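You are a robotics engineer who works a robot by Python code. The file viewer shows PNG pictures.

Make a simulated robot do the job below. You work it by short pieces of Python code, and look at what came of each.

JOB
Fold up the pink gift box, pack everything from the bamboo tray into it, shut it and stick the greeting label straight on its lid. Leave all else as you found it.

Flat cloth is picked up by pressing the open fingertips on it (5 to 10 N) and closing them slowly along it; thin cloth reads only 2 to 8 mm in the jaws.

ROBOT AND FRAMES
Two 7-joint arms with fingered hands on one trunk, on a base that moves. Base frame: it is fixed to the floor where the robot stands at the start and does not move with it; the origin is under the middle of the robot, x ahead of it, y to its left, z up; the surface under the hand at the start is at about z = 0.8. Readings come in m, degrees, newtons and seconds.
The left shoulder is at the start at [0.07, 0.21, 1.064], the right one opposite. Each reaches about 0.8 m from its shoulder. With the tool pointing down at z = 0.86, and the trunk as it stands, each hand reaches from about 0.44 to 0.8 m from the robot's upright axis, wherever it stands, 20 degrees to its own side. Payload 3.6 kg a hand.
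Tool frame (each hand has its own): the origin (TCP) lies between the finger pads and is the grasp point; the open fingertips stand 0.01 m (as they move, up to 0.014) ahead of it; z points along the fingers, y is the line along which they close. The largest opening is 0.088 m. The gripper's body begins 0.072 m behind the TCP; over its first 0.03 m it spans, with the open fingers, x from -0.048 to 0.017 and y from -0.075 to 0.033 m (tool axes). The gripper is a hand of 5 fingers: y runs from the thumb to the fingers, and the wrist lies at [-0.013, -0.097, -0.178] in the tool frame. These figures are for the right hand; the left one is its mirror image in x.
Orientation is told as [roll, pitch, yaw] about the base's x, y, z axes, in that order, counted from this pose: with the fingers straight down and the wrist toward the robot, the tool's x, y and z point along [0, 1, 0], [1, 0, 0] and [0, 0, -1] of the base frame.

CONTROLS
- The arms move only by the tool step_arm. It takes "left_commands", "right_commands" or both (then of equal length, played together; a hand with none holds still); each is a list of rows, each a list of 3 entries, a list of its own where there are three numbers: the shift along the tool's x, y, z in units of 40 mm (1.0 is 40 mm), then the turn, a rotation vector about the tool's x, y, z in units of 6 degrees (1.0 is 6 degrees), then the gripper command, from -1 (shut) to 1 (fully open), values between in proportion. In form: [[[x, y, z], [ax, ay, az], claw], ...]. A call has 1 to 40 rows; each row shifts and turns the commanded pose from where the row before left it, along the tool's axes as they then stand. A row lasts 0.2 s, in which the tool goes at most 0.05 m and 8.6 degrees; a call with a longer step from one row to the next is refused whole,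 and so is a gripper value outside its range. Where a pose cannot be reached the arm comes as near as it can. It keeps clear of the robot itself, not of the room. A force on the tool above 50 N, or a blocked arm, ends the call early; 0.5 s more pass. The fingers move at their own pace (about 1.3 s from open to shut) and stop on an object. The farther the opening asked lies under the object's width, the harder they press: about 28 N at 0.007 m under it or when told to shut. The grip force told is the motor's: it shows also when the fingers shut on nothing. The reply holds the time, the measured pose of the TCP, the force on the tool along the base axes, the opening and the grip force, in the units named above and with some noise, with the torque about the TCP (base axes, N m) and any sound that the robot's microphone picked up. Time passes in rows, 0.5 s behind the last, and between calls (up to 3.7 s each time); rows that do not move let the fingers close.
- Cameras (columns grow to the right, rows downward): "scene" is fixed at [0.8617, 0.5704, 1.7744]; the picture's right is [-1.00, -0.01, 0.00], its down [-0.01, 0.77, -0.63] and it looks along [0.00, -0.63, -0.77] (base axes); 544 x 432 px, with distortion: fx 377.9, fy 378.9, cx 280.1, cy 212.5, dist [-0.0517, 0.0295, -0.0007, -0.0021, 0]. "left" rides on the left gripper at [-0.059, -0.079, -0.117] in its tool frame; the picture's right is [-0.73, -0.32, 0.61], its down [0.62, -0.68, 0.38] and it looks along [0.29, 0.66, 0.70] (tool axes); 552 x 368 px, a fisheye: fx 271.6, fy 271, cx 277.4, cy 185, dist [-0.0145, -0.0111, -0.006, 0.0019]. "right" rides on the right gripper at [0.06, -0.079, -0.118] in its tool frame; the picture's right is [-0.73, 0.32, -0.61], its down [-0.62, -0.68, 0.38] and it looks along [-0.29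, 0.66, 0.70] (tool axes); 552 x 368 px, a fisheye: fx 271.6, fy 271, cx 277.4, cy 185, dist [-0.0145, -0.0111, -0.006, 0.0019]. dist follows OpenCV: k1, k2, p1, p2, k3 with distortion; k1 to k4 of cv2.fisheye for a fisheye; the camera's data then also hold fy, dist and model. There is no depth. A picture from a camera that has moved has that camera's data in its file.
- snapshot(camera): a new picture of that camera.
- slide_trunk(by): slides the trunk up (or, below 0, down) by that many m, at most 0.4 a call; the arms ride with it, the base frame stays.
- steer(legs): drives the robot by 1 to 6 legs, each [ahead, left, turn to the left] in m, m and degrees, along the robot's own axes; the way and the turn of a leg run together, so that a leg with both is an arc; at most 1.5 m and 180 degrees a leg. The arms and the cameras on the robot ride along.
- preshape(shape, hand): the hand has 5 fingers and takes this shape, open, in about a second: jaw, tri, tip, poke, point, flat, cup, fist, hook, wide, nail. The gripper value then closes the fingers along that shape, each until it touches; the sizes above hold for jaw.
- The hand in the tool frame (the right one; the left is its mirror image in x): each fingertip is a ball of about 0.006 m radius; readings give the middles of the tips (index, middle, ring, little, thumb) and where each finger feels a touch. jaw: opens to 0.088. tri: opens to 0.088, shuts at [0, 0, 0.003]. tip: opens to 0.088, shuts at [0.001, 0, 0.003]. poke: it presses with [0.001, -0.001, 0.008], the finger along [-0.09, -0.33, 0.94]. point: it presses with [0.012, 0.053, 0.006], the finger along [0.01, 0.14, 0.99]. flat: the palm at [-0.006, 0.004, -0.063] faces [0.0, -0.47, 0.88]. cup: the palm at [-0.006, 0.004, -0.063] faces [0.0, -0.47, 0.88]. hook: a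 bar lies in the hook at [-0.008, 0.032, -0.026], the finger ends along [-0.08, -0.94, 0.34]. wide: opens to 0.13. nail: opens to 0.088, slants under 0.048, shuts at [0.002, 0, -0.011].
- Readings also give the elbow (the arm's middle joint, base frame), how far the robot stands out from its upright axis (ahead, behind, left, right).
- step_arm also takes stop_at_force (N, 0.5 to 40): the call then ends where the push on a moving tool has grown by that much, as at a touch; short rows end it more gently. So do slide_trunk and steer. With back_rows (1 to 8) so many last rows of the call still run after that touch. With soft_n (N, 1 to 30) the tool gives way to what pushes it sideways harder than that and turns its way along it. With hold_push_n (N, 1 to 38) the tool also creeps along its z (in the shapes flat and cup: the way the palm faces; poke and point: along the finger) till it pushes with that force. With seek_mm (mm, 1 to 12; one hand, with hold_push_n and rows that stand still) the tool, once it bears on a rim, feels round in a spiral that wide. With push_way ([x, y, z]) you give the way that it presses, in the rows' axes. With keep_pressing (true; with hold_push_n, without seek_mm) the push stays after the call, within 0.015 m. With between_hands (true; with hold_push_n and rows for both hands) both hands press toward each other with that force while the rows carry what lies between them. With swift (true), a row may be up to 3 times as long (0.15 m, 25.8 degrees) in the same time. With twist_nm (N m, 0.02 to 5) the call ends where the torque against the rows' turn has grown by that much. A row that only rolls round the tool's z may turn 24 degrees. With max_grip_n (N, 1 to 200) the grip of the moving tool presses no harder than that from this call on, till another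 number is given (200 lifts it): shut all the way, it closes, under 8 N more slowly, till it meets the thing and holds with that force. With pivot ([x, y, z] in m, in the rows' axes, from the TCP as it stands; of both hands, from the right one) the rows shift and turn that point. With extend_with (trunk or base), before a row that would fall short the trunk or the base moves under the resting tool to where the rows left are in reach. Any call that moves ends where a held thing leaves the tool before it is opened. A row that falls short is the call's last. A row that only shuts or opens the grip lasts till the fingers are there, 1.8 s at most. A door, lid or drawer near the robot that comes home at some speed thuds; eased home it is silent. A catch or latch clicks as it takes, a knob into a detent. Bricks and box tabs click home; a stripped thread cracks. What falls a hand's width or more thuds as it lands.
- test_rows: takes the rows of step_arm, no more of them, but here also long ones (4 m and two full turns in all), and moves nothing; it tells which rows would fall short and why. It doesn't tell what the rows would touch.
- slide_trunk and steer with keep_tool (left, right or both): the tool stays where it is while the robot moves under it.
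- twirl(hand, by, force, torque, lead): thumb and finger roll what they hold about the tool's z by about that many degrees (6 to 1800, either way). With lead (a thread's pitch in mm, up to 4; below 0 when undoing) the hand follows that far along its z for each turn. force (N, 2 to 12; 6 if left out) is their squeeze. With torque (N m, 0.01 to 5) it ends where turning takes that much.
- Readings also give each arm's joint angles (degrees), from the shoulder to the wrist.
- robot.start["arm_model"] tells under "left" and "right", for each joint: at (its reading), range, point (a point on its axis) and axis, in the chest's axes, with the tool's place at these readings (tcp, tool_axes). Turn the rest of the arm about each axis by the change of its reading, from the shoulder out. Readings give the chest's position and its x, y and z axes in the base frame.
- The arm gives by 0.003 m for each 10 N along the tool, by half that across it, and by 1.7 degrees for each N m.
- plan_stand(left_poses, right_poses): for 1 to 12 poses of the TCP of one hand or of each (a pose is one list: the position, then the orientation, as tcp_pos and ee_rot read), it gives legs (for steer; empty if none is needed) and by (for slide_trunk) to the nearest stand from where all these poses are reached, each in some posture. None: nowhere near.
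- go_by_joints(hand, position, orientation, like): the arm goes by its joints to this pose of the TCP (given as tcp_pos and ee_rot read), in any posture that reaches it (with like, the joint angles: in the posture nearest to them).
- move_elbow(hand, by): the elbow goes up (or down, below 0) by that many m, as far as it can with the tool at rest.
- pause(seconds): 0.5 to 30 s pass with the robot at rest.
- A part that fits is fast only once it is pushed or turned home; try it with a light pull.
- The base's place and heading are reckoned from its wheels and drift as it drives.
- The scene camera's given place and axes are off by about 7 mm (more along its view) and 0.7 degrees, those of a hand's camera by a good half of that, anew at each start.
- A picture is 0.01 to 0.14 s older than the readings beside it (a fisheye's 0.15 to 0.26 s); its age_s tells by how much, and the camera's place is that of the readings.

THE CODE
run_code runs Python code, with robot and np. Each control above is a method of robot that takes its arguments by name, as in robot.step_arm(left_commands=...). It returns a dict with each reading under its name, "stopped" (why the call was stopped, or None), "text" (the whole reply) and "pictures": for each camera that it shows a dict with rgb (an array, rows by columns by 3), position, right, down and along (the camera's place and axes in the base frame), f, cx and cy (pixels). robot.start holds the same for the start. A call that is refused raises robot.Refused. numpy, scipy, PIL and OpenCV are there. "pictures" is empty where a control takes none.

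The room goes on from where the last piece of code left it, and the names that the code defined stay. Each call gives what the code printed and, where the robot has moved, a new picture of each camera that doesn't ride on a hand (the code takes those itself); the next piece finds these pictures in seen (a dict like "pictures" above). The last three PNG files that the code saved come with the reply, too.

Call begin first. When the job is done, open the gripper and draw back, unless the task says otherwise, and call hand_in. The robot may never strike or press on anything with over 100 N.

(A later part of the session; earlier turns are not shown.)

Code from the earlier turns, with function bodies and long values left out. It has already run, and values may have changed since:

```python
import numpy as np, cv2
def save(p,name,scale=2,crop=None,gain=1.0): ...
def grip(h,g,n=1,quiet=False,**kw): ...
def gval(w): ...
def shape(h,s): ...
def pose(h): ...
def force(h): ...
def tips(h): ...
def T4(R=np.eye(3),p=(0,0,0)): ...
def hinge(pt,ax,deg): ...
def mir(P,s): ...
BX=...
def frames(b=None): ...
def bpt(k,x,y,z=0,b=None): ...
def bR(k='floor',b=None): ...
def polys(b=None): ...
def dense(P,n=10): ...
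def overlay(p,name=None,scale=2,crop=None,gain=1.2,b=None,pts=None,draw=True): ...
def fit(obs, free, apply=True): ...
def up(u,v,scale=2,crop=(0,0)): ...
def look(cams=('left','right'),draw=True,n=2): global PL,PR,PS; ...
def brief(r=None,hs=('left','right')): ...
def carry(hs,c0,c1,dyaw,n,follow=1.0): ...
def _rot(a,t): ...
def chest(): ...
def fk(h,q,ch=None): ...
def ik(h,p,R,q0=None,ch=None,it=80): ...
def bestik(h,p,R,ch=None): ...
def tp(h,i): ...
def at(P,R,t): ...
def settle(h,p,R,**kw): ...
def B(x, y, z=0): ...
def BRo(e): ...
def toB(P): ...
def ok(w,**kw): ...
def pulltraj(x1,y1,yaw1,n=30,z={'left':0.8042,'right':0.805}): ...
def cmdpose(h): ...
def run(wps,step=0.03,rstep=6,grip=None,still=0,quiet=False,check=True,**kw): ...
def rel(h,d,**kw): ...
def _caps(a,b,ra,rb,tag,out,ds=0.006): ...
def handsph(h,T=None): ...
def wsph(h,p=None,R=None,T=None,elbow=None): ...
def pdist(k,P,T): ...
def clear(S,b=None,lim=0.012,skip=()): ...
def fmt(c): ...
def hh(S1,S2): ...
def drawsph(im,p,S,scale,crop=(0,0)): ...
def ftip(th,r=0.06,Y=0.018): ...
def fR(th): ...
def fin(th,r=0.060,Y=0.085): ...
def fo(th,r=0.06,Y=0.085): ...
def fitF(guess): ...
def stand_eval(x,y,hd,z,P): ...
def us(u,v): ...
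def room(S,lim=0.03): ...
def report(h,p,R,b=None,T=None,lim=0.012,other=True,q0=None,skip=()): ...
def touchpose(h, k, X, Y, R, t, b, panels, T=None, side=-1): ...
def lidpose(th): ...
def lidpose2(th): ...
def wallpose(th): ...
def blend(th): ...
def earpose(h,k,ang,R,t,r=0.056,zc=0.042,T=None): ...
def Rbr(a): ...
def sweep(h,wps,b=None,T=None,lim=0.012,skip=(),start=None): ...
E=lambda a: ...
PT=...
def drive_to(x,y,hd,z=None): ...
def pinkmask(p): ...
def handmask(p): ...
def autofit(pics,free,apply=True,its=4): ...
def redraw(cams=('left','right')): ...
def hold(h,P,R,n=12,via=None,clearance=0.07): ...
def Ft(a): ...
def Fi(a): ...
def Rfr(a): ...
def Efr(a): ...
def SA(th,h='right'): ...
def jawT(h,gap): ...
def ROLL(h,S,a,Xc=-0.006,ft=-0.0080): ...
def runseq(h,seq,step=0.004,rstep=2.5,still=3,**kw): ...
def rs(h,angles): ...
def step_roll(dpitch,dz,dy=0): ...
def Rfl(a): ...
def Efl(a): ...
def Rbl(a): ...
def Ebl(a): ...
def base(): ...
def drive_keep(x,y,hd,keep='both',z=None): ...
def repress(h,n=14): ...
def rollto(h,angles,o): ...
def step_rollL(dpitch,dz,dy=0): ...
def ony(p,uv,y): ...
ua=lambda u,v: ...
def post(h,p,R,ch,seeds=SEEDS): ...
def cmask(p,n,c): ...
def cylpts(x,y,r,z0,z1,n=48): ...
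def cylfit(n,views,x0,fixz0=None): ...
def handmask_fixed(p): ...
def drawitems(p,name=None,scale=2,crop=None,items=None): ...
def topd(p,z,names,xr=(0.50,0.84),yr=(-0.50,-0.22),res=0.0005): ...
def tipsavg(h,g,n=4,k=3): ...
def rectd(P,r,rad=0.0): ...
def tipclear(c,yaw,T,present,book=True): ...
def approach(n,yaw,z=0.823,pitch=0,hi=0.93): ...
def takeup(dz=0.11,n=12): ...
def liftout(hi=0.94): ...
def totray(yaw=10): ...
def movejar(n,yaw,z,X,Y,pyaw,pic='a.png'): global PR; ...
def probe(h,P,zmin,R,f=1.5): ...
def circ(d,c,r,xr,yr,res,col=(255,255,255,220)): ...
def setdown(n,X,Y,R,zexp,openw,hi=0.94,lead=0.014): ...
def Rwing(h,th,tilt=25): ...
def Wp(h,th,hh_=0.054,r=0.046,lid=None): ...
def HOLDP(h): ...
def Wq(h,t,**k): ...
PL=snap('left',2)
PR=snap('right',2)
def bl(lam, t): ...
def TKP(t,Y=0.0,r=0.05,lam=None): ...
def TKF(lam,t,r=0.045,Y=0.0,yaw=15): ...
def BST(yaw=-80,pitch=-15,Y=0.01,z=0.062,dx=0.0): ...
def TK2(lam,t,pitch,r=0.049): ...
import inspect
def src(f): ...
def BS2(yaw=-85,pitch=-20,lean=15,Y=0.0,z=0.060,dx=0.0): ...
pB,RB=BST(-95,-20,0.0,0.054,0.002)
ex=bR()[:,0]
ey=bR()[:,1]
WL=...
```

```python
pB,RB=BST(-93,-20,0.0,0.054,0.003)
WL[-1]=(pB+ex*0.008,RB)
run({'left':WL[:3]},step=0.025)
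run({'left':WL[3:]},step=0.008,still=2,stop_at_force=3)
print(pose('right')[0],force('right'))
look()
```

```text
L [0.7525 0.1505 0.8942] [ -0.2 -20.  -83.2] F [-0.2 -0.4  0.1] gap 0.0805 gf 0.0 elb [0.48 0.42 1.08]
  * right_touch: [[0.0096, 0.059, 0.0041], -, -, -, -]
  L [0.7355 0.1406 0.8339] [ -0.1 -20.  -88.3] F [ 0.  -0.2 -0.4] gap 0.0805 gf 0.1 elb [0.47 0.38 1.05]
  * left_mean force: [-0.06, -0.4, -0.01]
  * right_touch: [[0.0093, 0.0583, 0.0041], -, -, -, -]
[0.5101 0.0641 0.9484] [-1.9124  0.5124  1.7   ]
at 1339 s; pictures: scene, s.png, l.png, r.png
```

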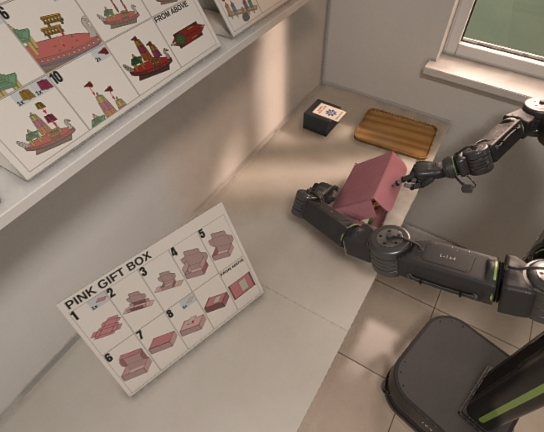

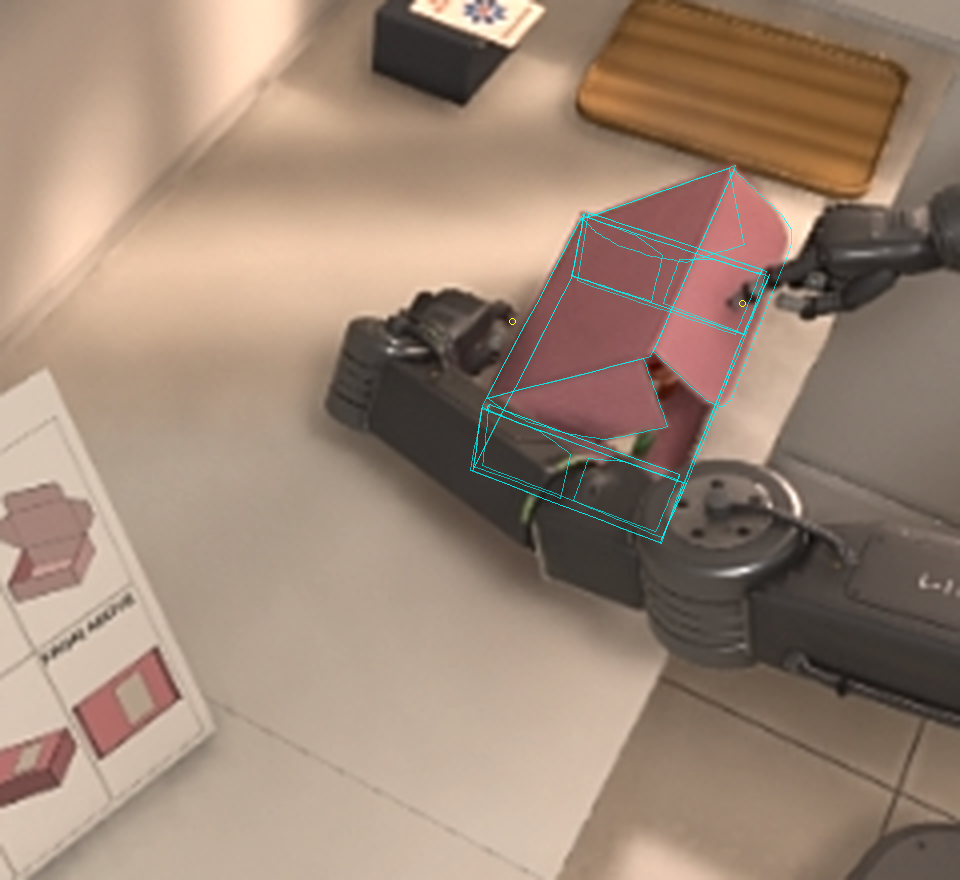

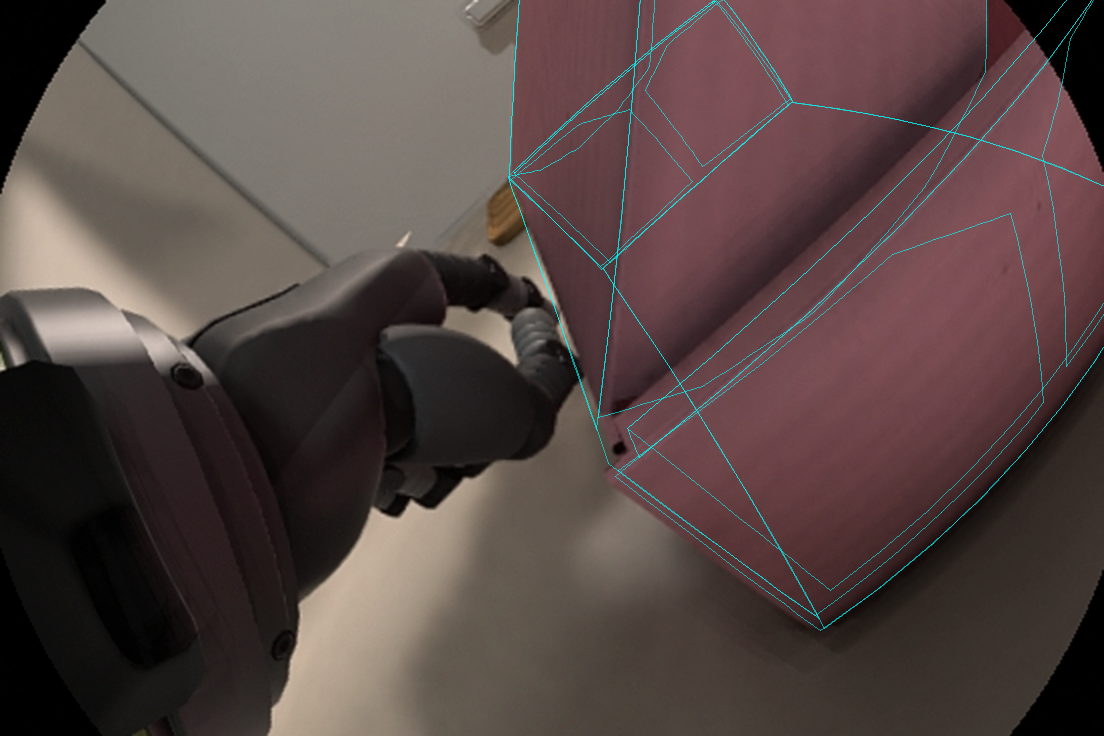

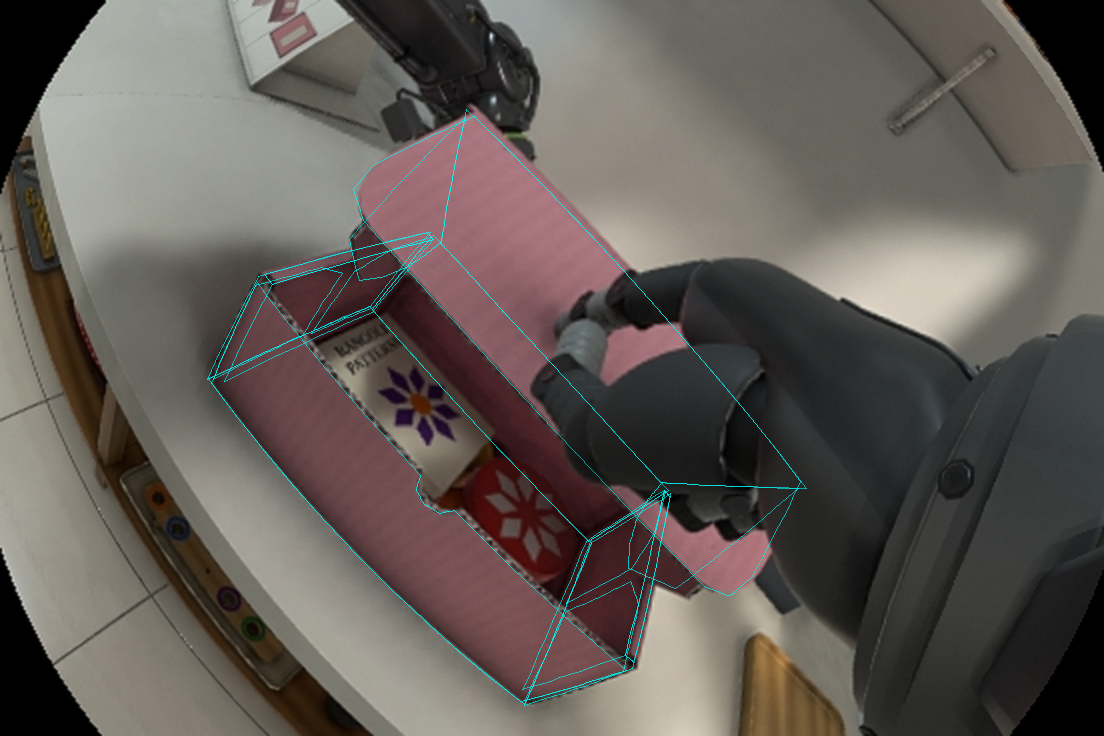

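```python
run({'left':[(pB+ex*0.0005,RB)]},step=0.002,still=3,stop_at_force=1.5)
W=[TKF(l,t,Y=0.012)[:2] for l,t in [(51,80),(55,87),(57,94)]]
run({'right':W},step=0.004,still=3,stop_at_force=7)
BX.update(bl(57,94))
print(force('left'))
look(draw=False)
print(autofit([PR],['x','y','lid','tuck']))
redraw()
```

```text
L [0.7276 0.1408 0.8364] [ -0.1 -20.  -88.3] F [ 0.1 -0.5 -0.1] gap 0.0805 gf 0.0 elb [0.47 0.4  1.05]
  * left_mean force: [-0.19, 0.18, -0.18]
  * right_touch: [[0.0092, 0.058, 0.0048], -, -, -, -]
  R [0.5116 0.0647 0.8991] [  0.1 -32.9  19.4] F [-3.3 -1.3  1.7] gap 0.0804 gf 0.1 elb [ 0.22 -0.27  1.03]
  * left_touch: [-, -, -, -, [-0.0205, 0.0262, -0.0218]]
  * right_mean force: [-3.19, 1.35, 2.33]
  * right_touch: [[0.0081, 0.0579, 0.0043], -, -, -, -]
[0.5196 0.3    1.4   ]
{'x': 0.6317, 'y': 0.0816, 'lid': 58.3, 'tuck': 87.9} n [113] med 0.41
None
at 1345 s; pictures: scene, s.png, l.png, r.png
```

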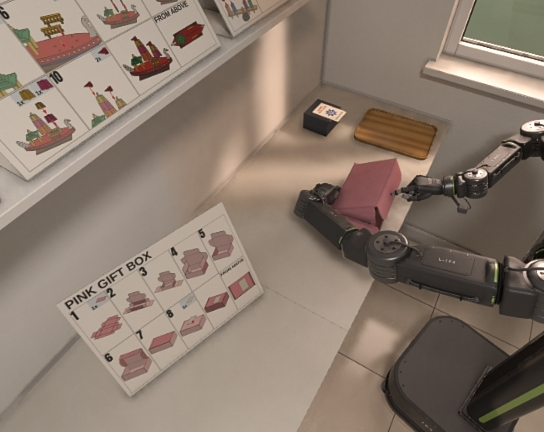

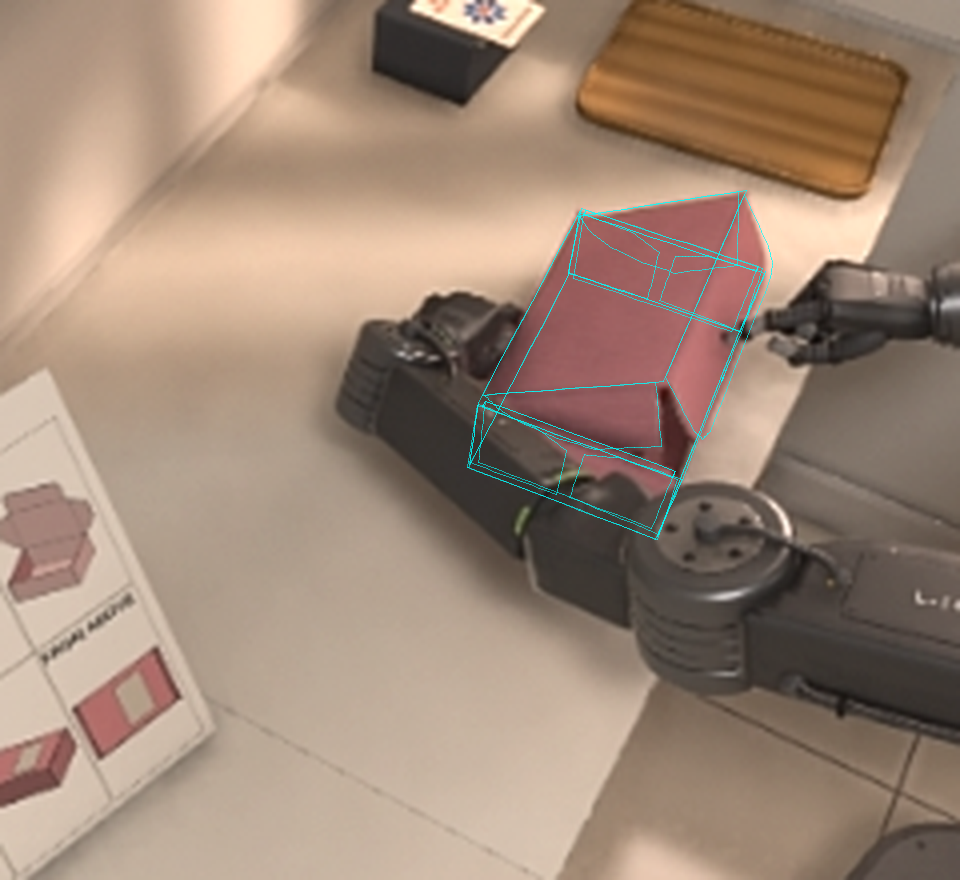

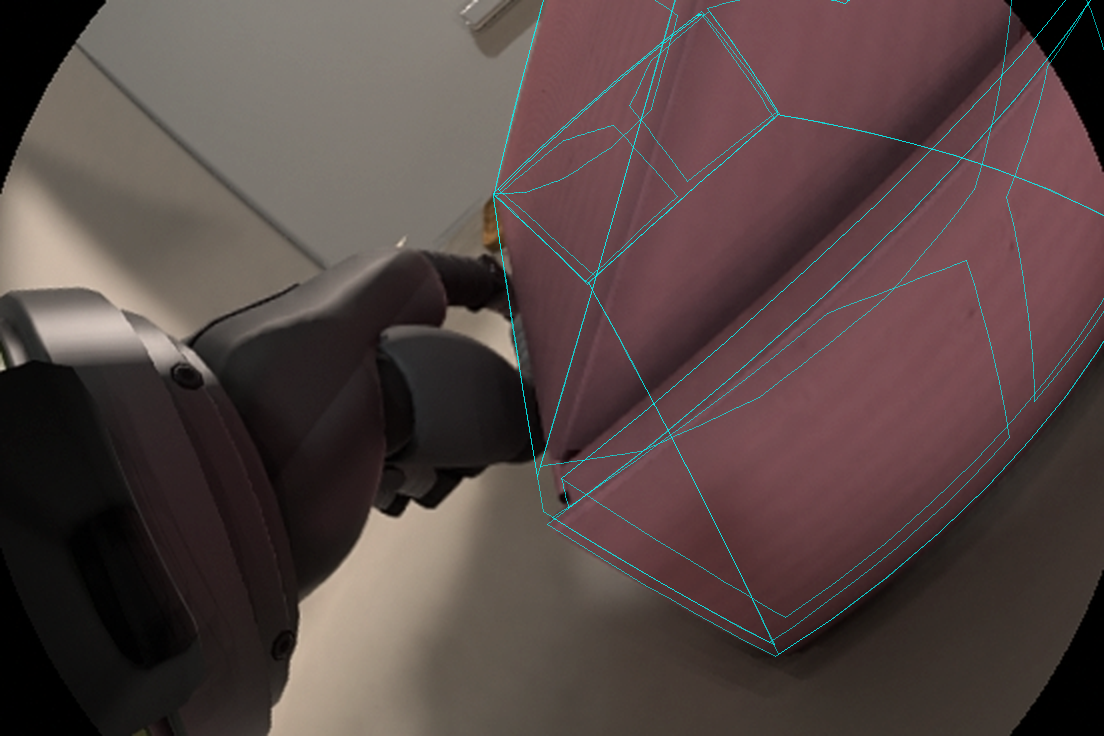

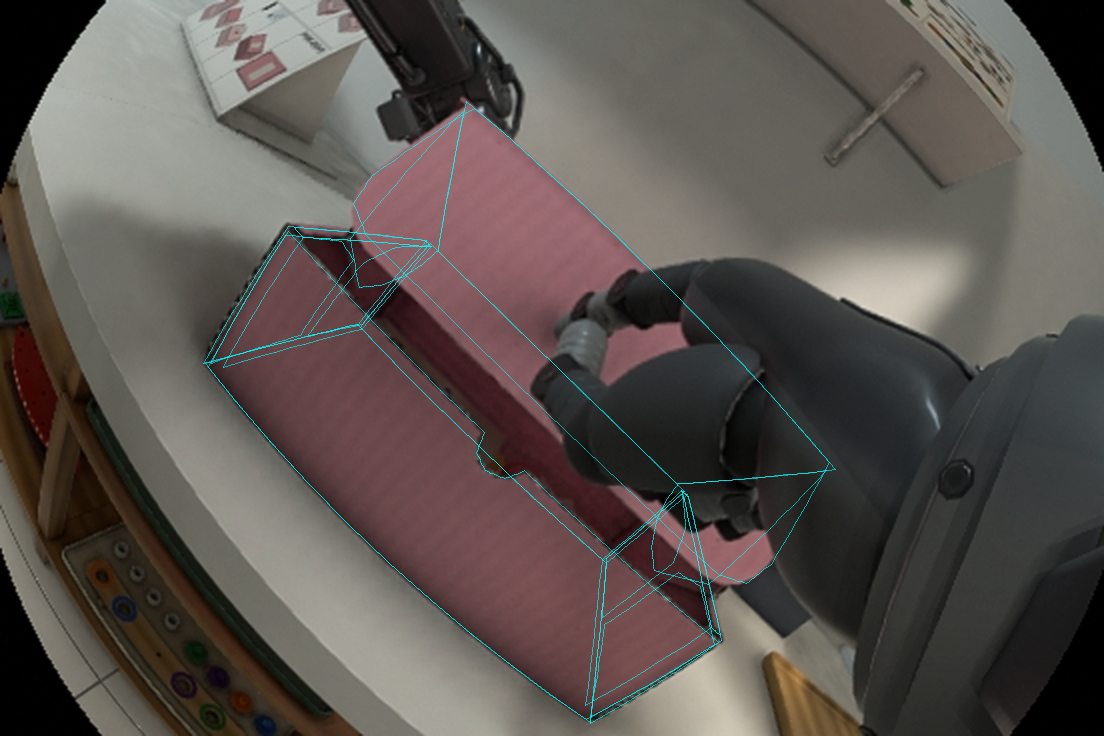

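```python
BX['x']=0.6305; BX['y']=0.0828
W=[TKF(l,t,Y=0.012)[:2] for l,t in [(58,97),(59.5,104)]]
run({'right':W},step=0.003,still=3,stop_at_force=7)
BX.update(bl(59.5,102))
look(draw=False)
b0=dict(BX)
print(autofit([PR],['x','y','lid','tuck']))
print(toB(bpt('tuck',0.382,0,0)))
redraw()
```

```text
R [0.522  0.0636 0.8848] [ -0.3 -38.8  19.6] F [-2.4  1.2  2.3] gap 0.0 gf 0.0 elb [ 0.21 -0.26  1.01]
  * left_touch: [-, -, -, -, [-0.02, 0.0261, -0.0226]]
  * right_mean force: [-3.36, 2.6, 2.34]
  * right_touch: [[0.0083, 0.0577, 0.0039], -, -, -, -]
{'x': 0.6326, 'y': 0.0822, 'lid': 59.5, 'tuck': 100.2} n [104] med 0.37
None
[-0.0762  0.      0.0928]
at 1347 s; pictures: scene, s.png, l.png, r.png
```

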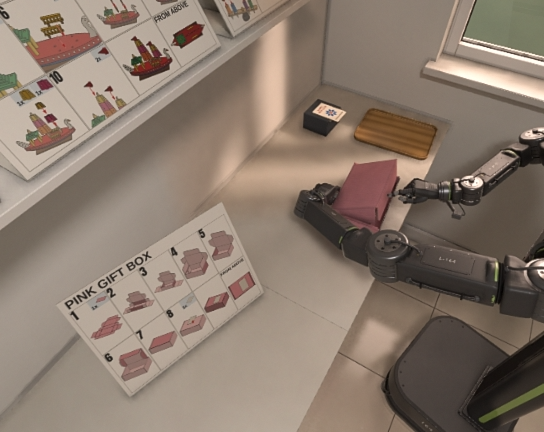

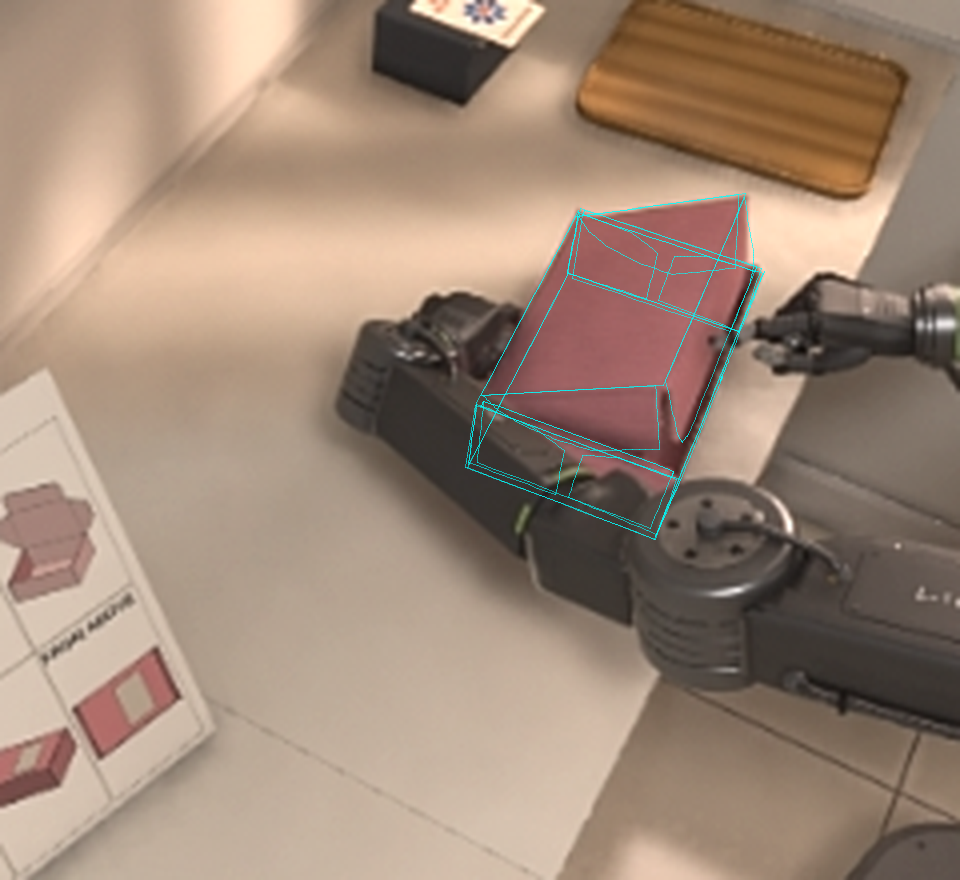

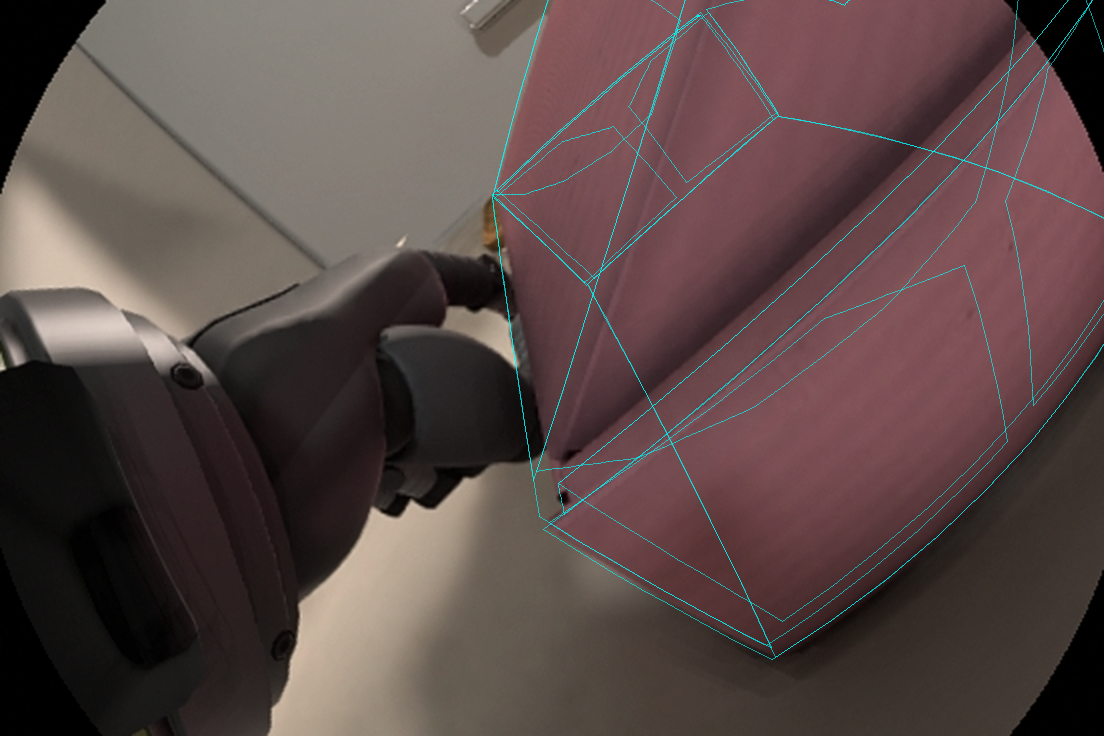

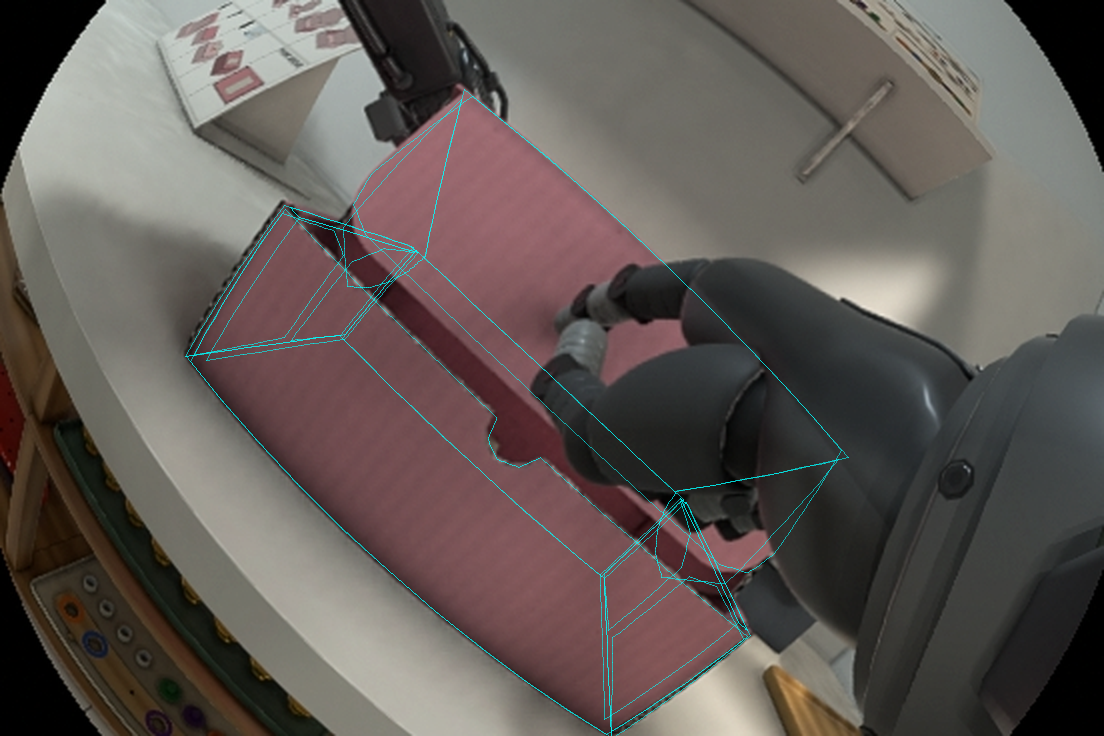

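```python
BX['x']=0.6308; BX['y']=0.0828
W=[TKF(l,t,Y=0.012)[:2] for l,t in [(62,104.5),(65,104.5),(68,103)]]
for (p_,R_),(l,t) in zip(W,[(62,104.5),(65,104.5),(68,103)]): report('right',p_,R_,bl(l,t),PT['right'],lim=0.02)
run({'right':W},step=0.003,still=3,stop_at_force=4)
BX.update(bl(68,102))
look(draw=False)
save(PR,'a.png',scale=2,gain=1.6)
```

```text
ik  21 | tuck/index:-1 | index-index:150
ik  23 | tuck/index:-1 F/index:18 | index-index:150
ik  23 | tuck/index:-1 F/index:11 | index-index:151
  R [0.5196 0.0649 0.8593] [  0.1 -42.   19.3] F [-3.2  0.3  1. ] gap 0.0 gf 0.1 elb [ 0.2  -0.26  0.98]
  * left_touch: [-, -, -, -, [-0.0207, 0.0271, -0.0225]]
  * right_mean force: [-2.67, 1.17, 1.88]
  * right_touch: [[0.0096, 0.0579, 0.0038], -, -, -, -]
at 1350 s; pictures: scene, l.png, r.png, a.png
```

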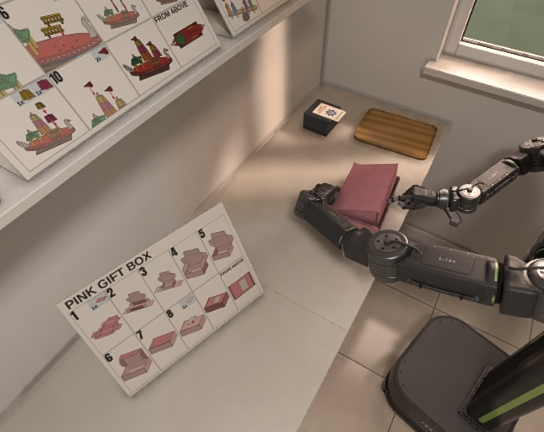

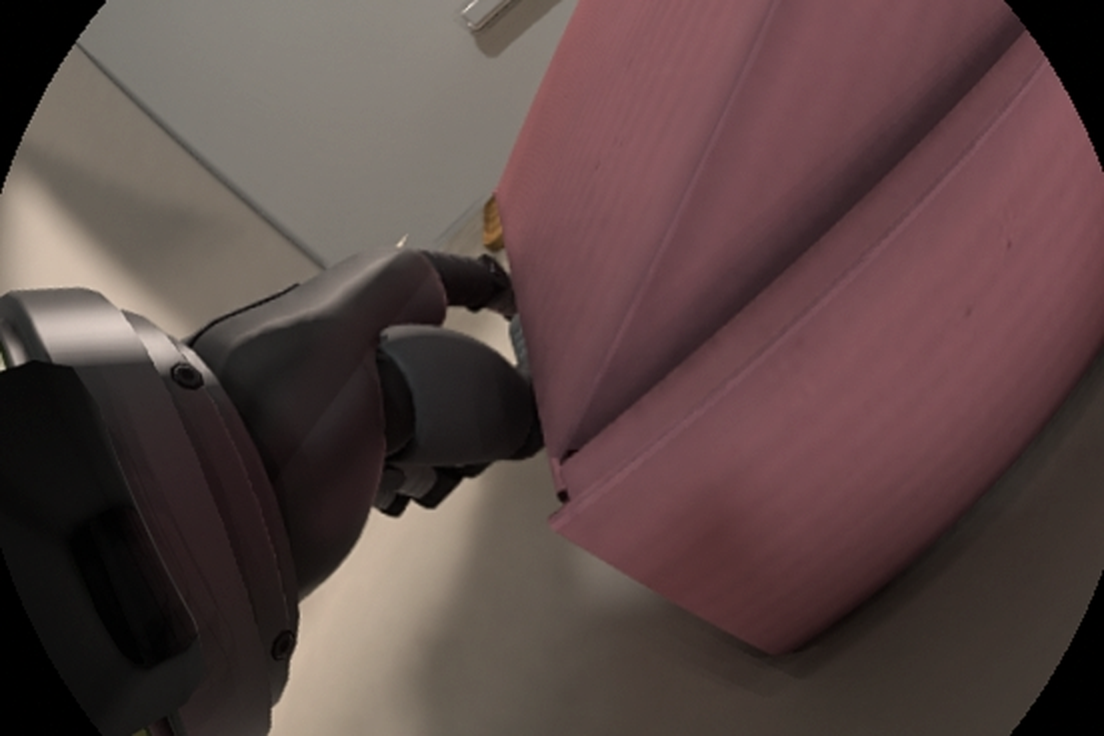

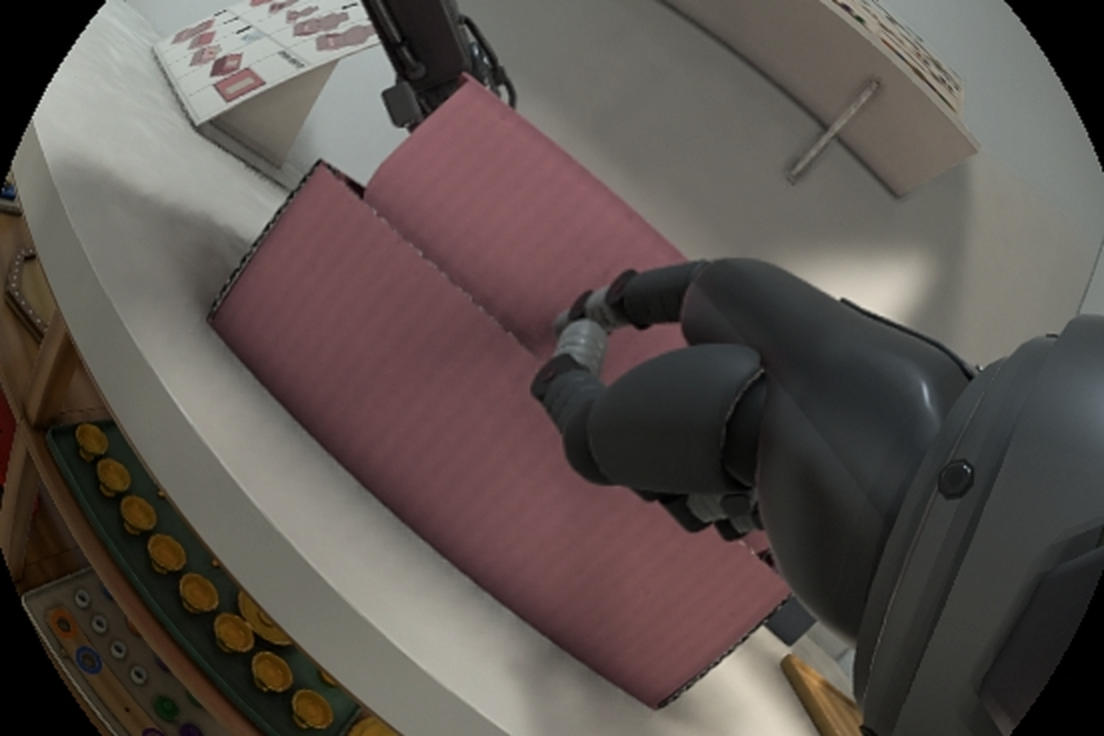

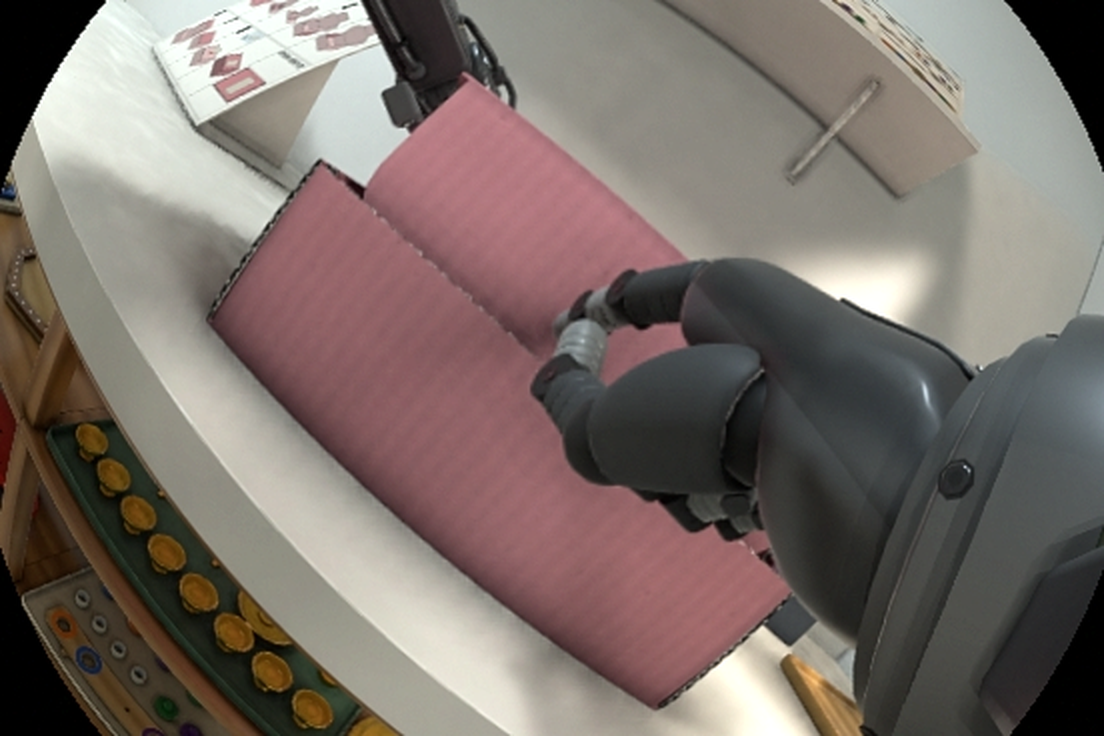

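```python
W=[TKF(l,t,Y=0.012)[:2] for l,t in [(70,101)]]
report('right',*W[0],bl(70,101),PT['right'],lim=0.02)
run({'right':W},step=0.003,still=1,stop_at_force=4)
p,R=cmdpose('right')
run({'right':[(p-ex*0.008,R),(p-ex*0.03+[0,0,0.004],R)]},step=0.003,still=2)
look(draw=False)
BX.update(bl(70,94))
print(autofit([PR],['x','y','lid','tuck']))
redraw(('right',))
```

```text
ik  24 | tuck/index:-1 F/index:5 | index-index:153
  R [0.5188 0.0657 0.8544] [  0.1 -42.   19.3] F [-2.4 -0.4  1.9] gap 0.0 gf 0.1 elb [ 0.2  -0.26  0.98]
  * left_touch: [-, -, -, -, [-0.0195, 0.0254, -0.0218]]
  * right_touch: [[0.0093, 0.0577, 0.0044], -, -, -, -]
  R [0.4919 0.0632 0.8588] [ -0.  -41.6  19.3] F [ 0.9 -0.8  1.1] gap 0.0 gf 0.1 elb [ 0.18 -0.27  0.99]
  * left_touch: [-, -, -, -, [-0.0208, 0.0261, -0.0222]]
  * right_mean force: [-0.04, 0.22, -0.36]
{'x': 0.6334, 'y': 0.0823, 'lid': 90.0, 'tuck': 56.4} n [151] med 0.61
None
at 1355 s; pictures: scene, l.png, s.png, r.png
```

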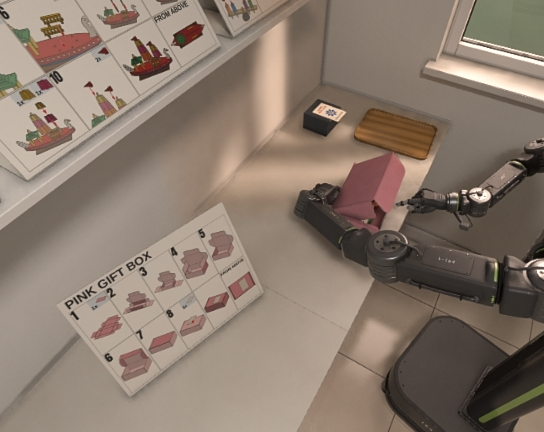

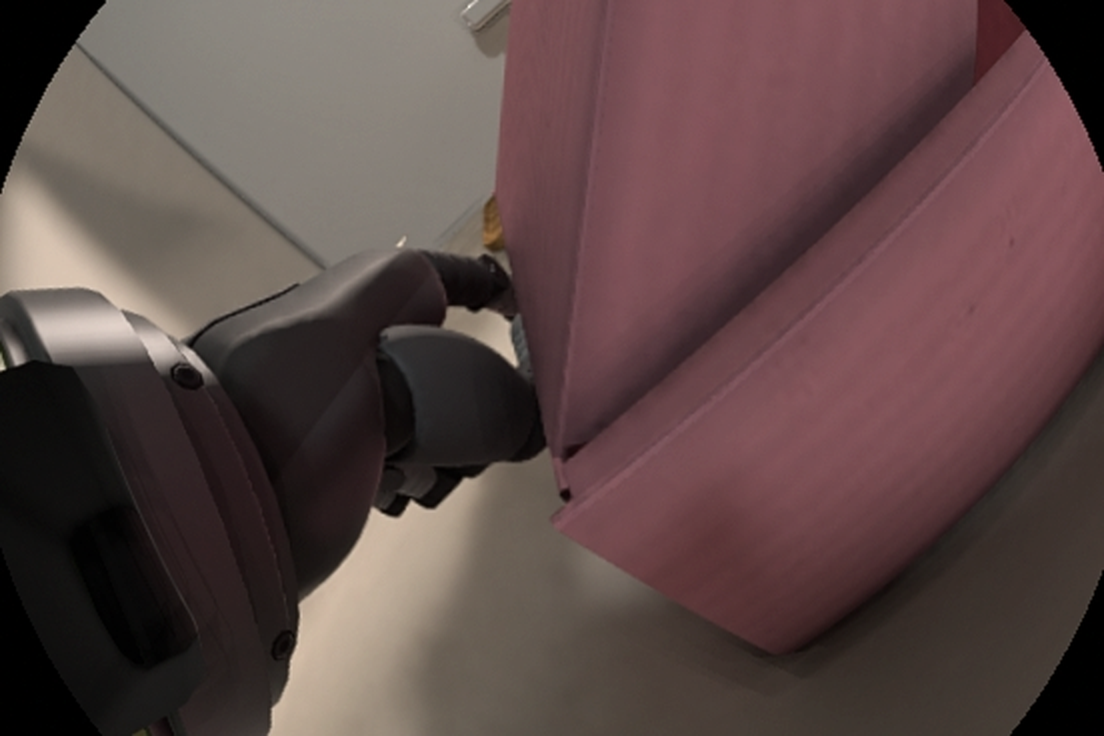

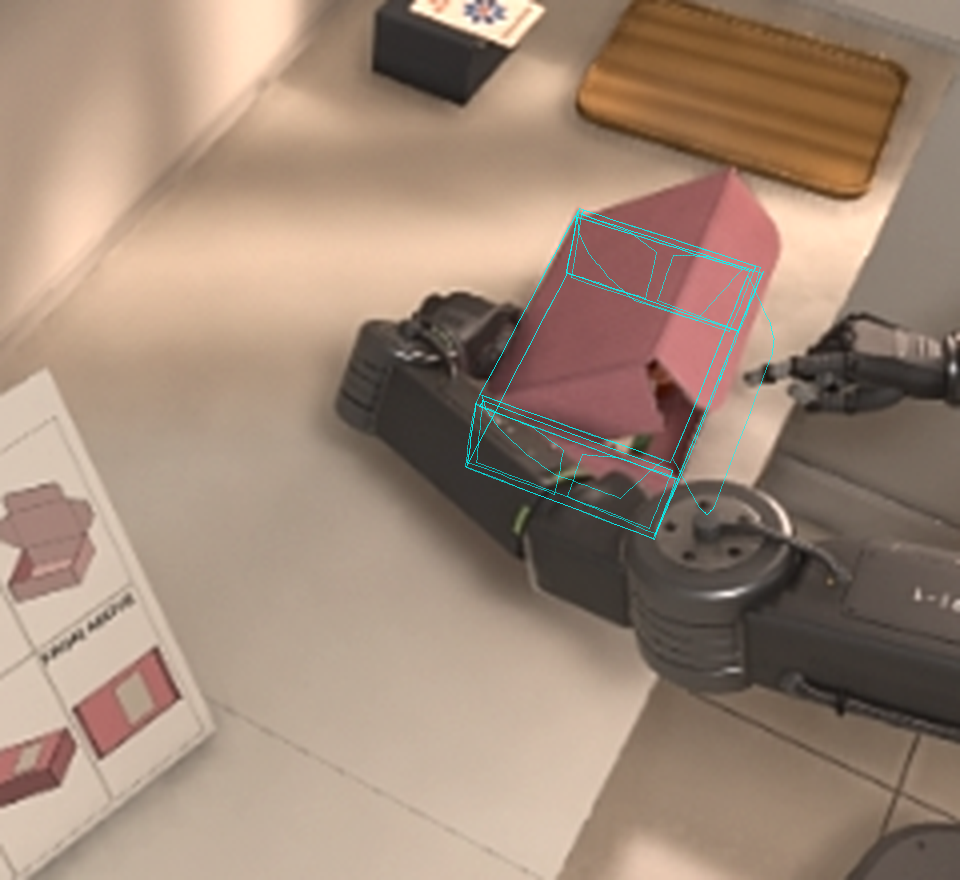

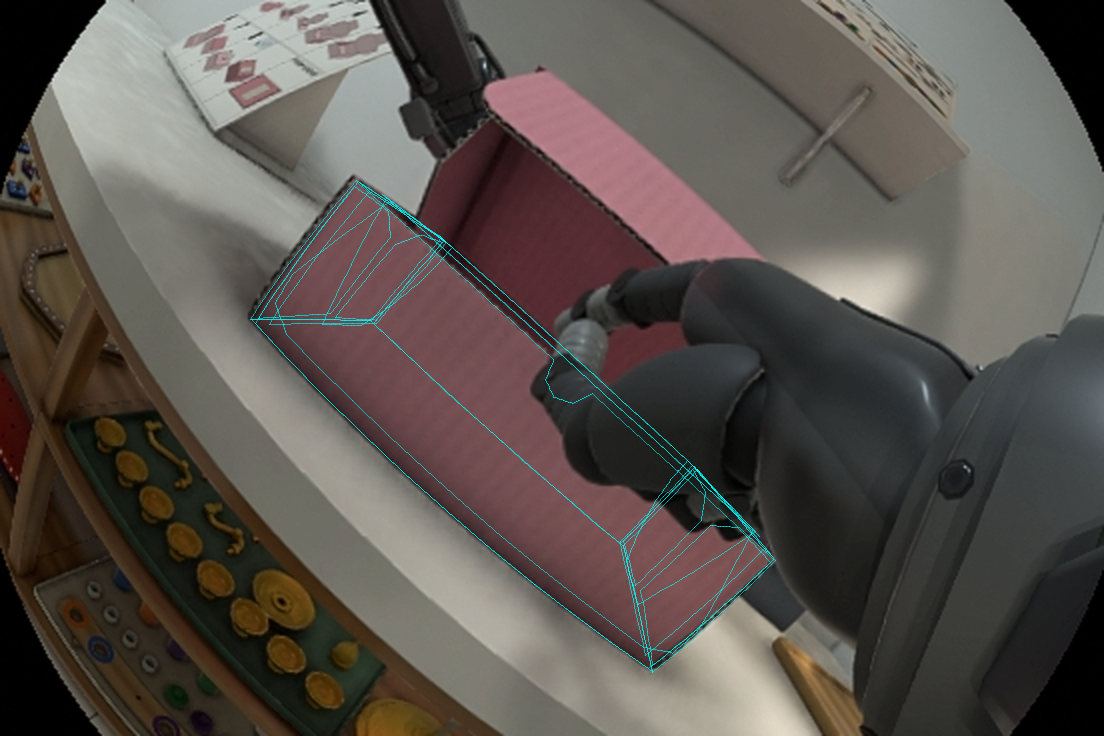

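```python
BX.update(bl(49,77)); BX['x']=0.631; BX['y']=0.0828
print(autofit([PR],['lid','tuck']))
p,R=cmdpose('right')
W=[(p+np.array([-0.035,0,0.03]),BRo([0,-38,12])),(np.array([0.48,0.08,1.0]),BRo([0,-25,5])),(np.array([0.55,0.09,1.04]),BRo([0,-12,0]))]
w=sweep('right',W,BX,PT['right'],lim=0.03)
if min(list(w.values())+[1])>0.008:
    run({'right':W},step=0.02)
    shape('right','jaw')
    grip('right',gval(0.06),n=4)
    p,R=pose('right'); TJ=(tips('right')-p)@R; print(np.round(TJ,4))
    look(draw=False)
    print(autofit([PR],['x','y','yaw','lid','tuck']))
    redraw()
```

```text
{'lid': 47.7, 'tuck': 78.4} n [137] med 0.7
None
sweep ik 1 | F/index:29 | index-palm:176
  R [0.5504 0.0911 1.0398] [ -0.1 -11.7   4.3] F [0.9 0.8 0.3] gap 0.0 gf 0.1 elb [ 0.31 -0.2   1.23]
  * left_touch: [-, -, -, -, [-0.0214, 0.0256, -0.0219]]
  R [0.5505 0.0911 1.0397] [ -0.3 -11.8   4.2] F [0.3 0.3 0. ] gap 0.0622 gf 0.1 elb [ 0.31 -0.2   1.23]
  * left_touch: [-, -, -, -, [-0.021, 0.0266, -0.0232]]
  * right_mean force: [-0.16, 0.02, -0.17]
[[ 0.0047  0.0354  0.0038]
 [-0.0094  0.0363  0.0027]
 [-0.0233  0.0367 -0.0002]
 [-0.0354  0.0353 -0.0114]
 [-0.0001 -0.037   0.003 ]]
{'x': 0.6304, 'y': 0.0817, 'yaw': 4.6, 'lid': 50.8, 'tuck': 78.4} n [163] med 0.37
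None
at 1360 s; pictures: scene, s.png, l.png, r.png
```

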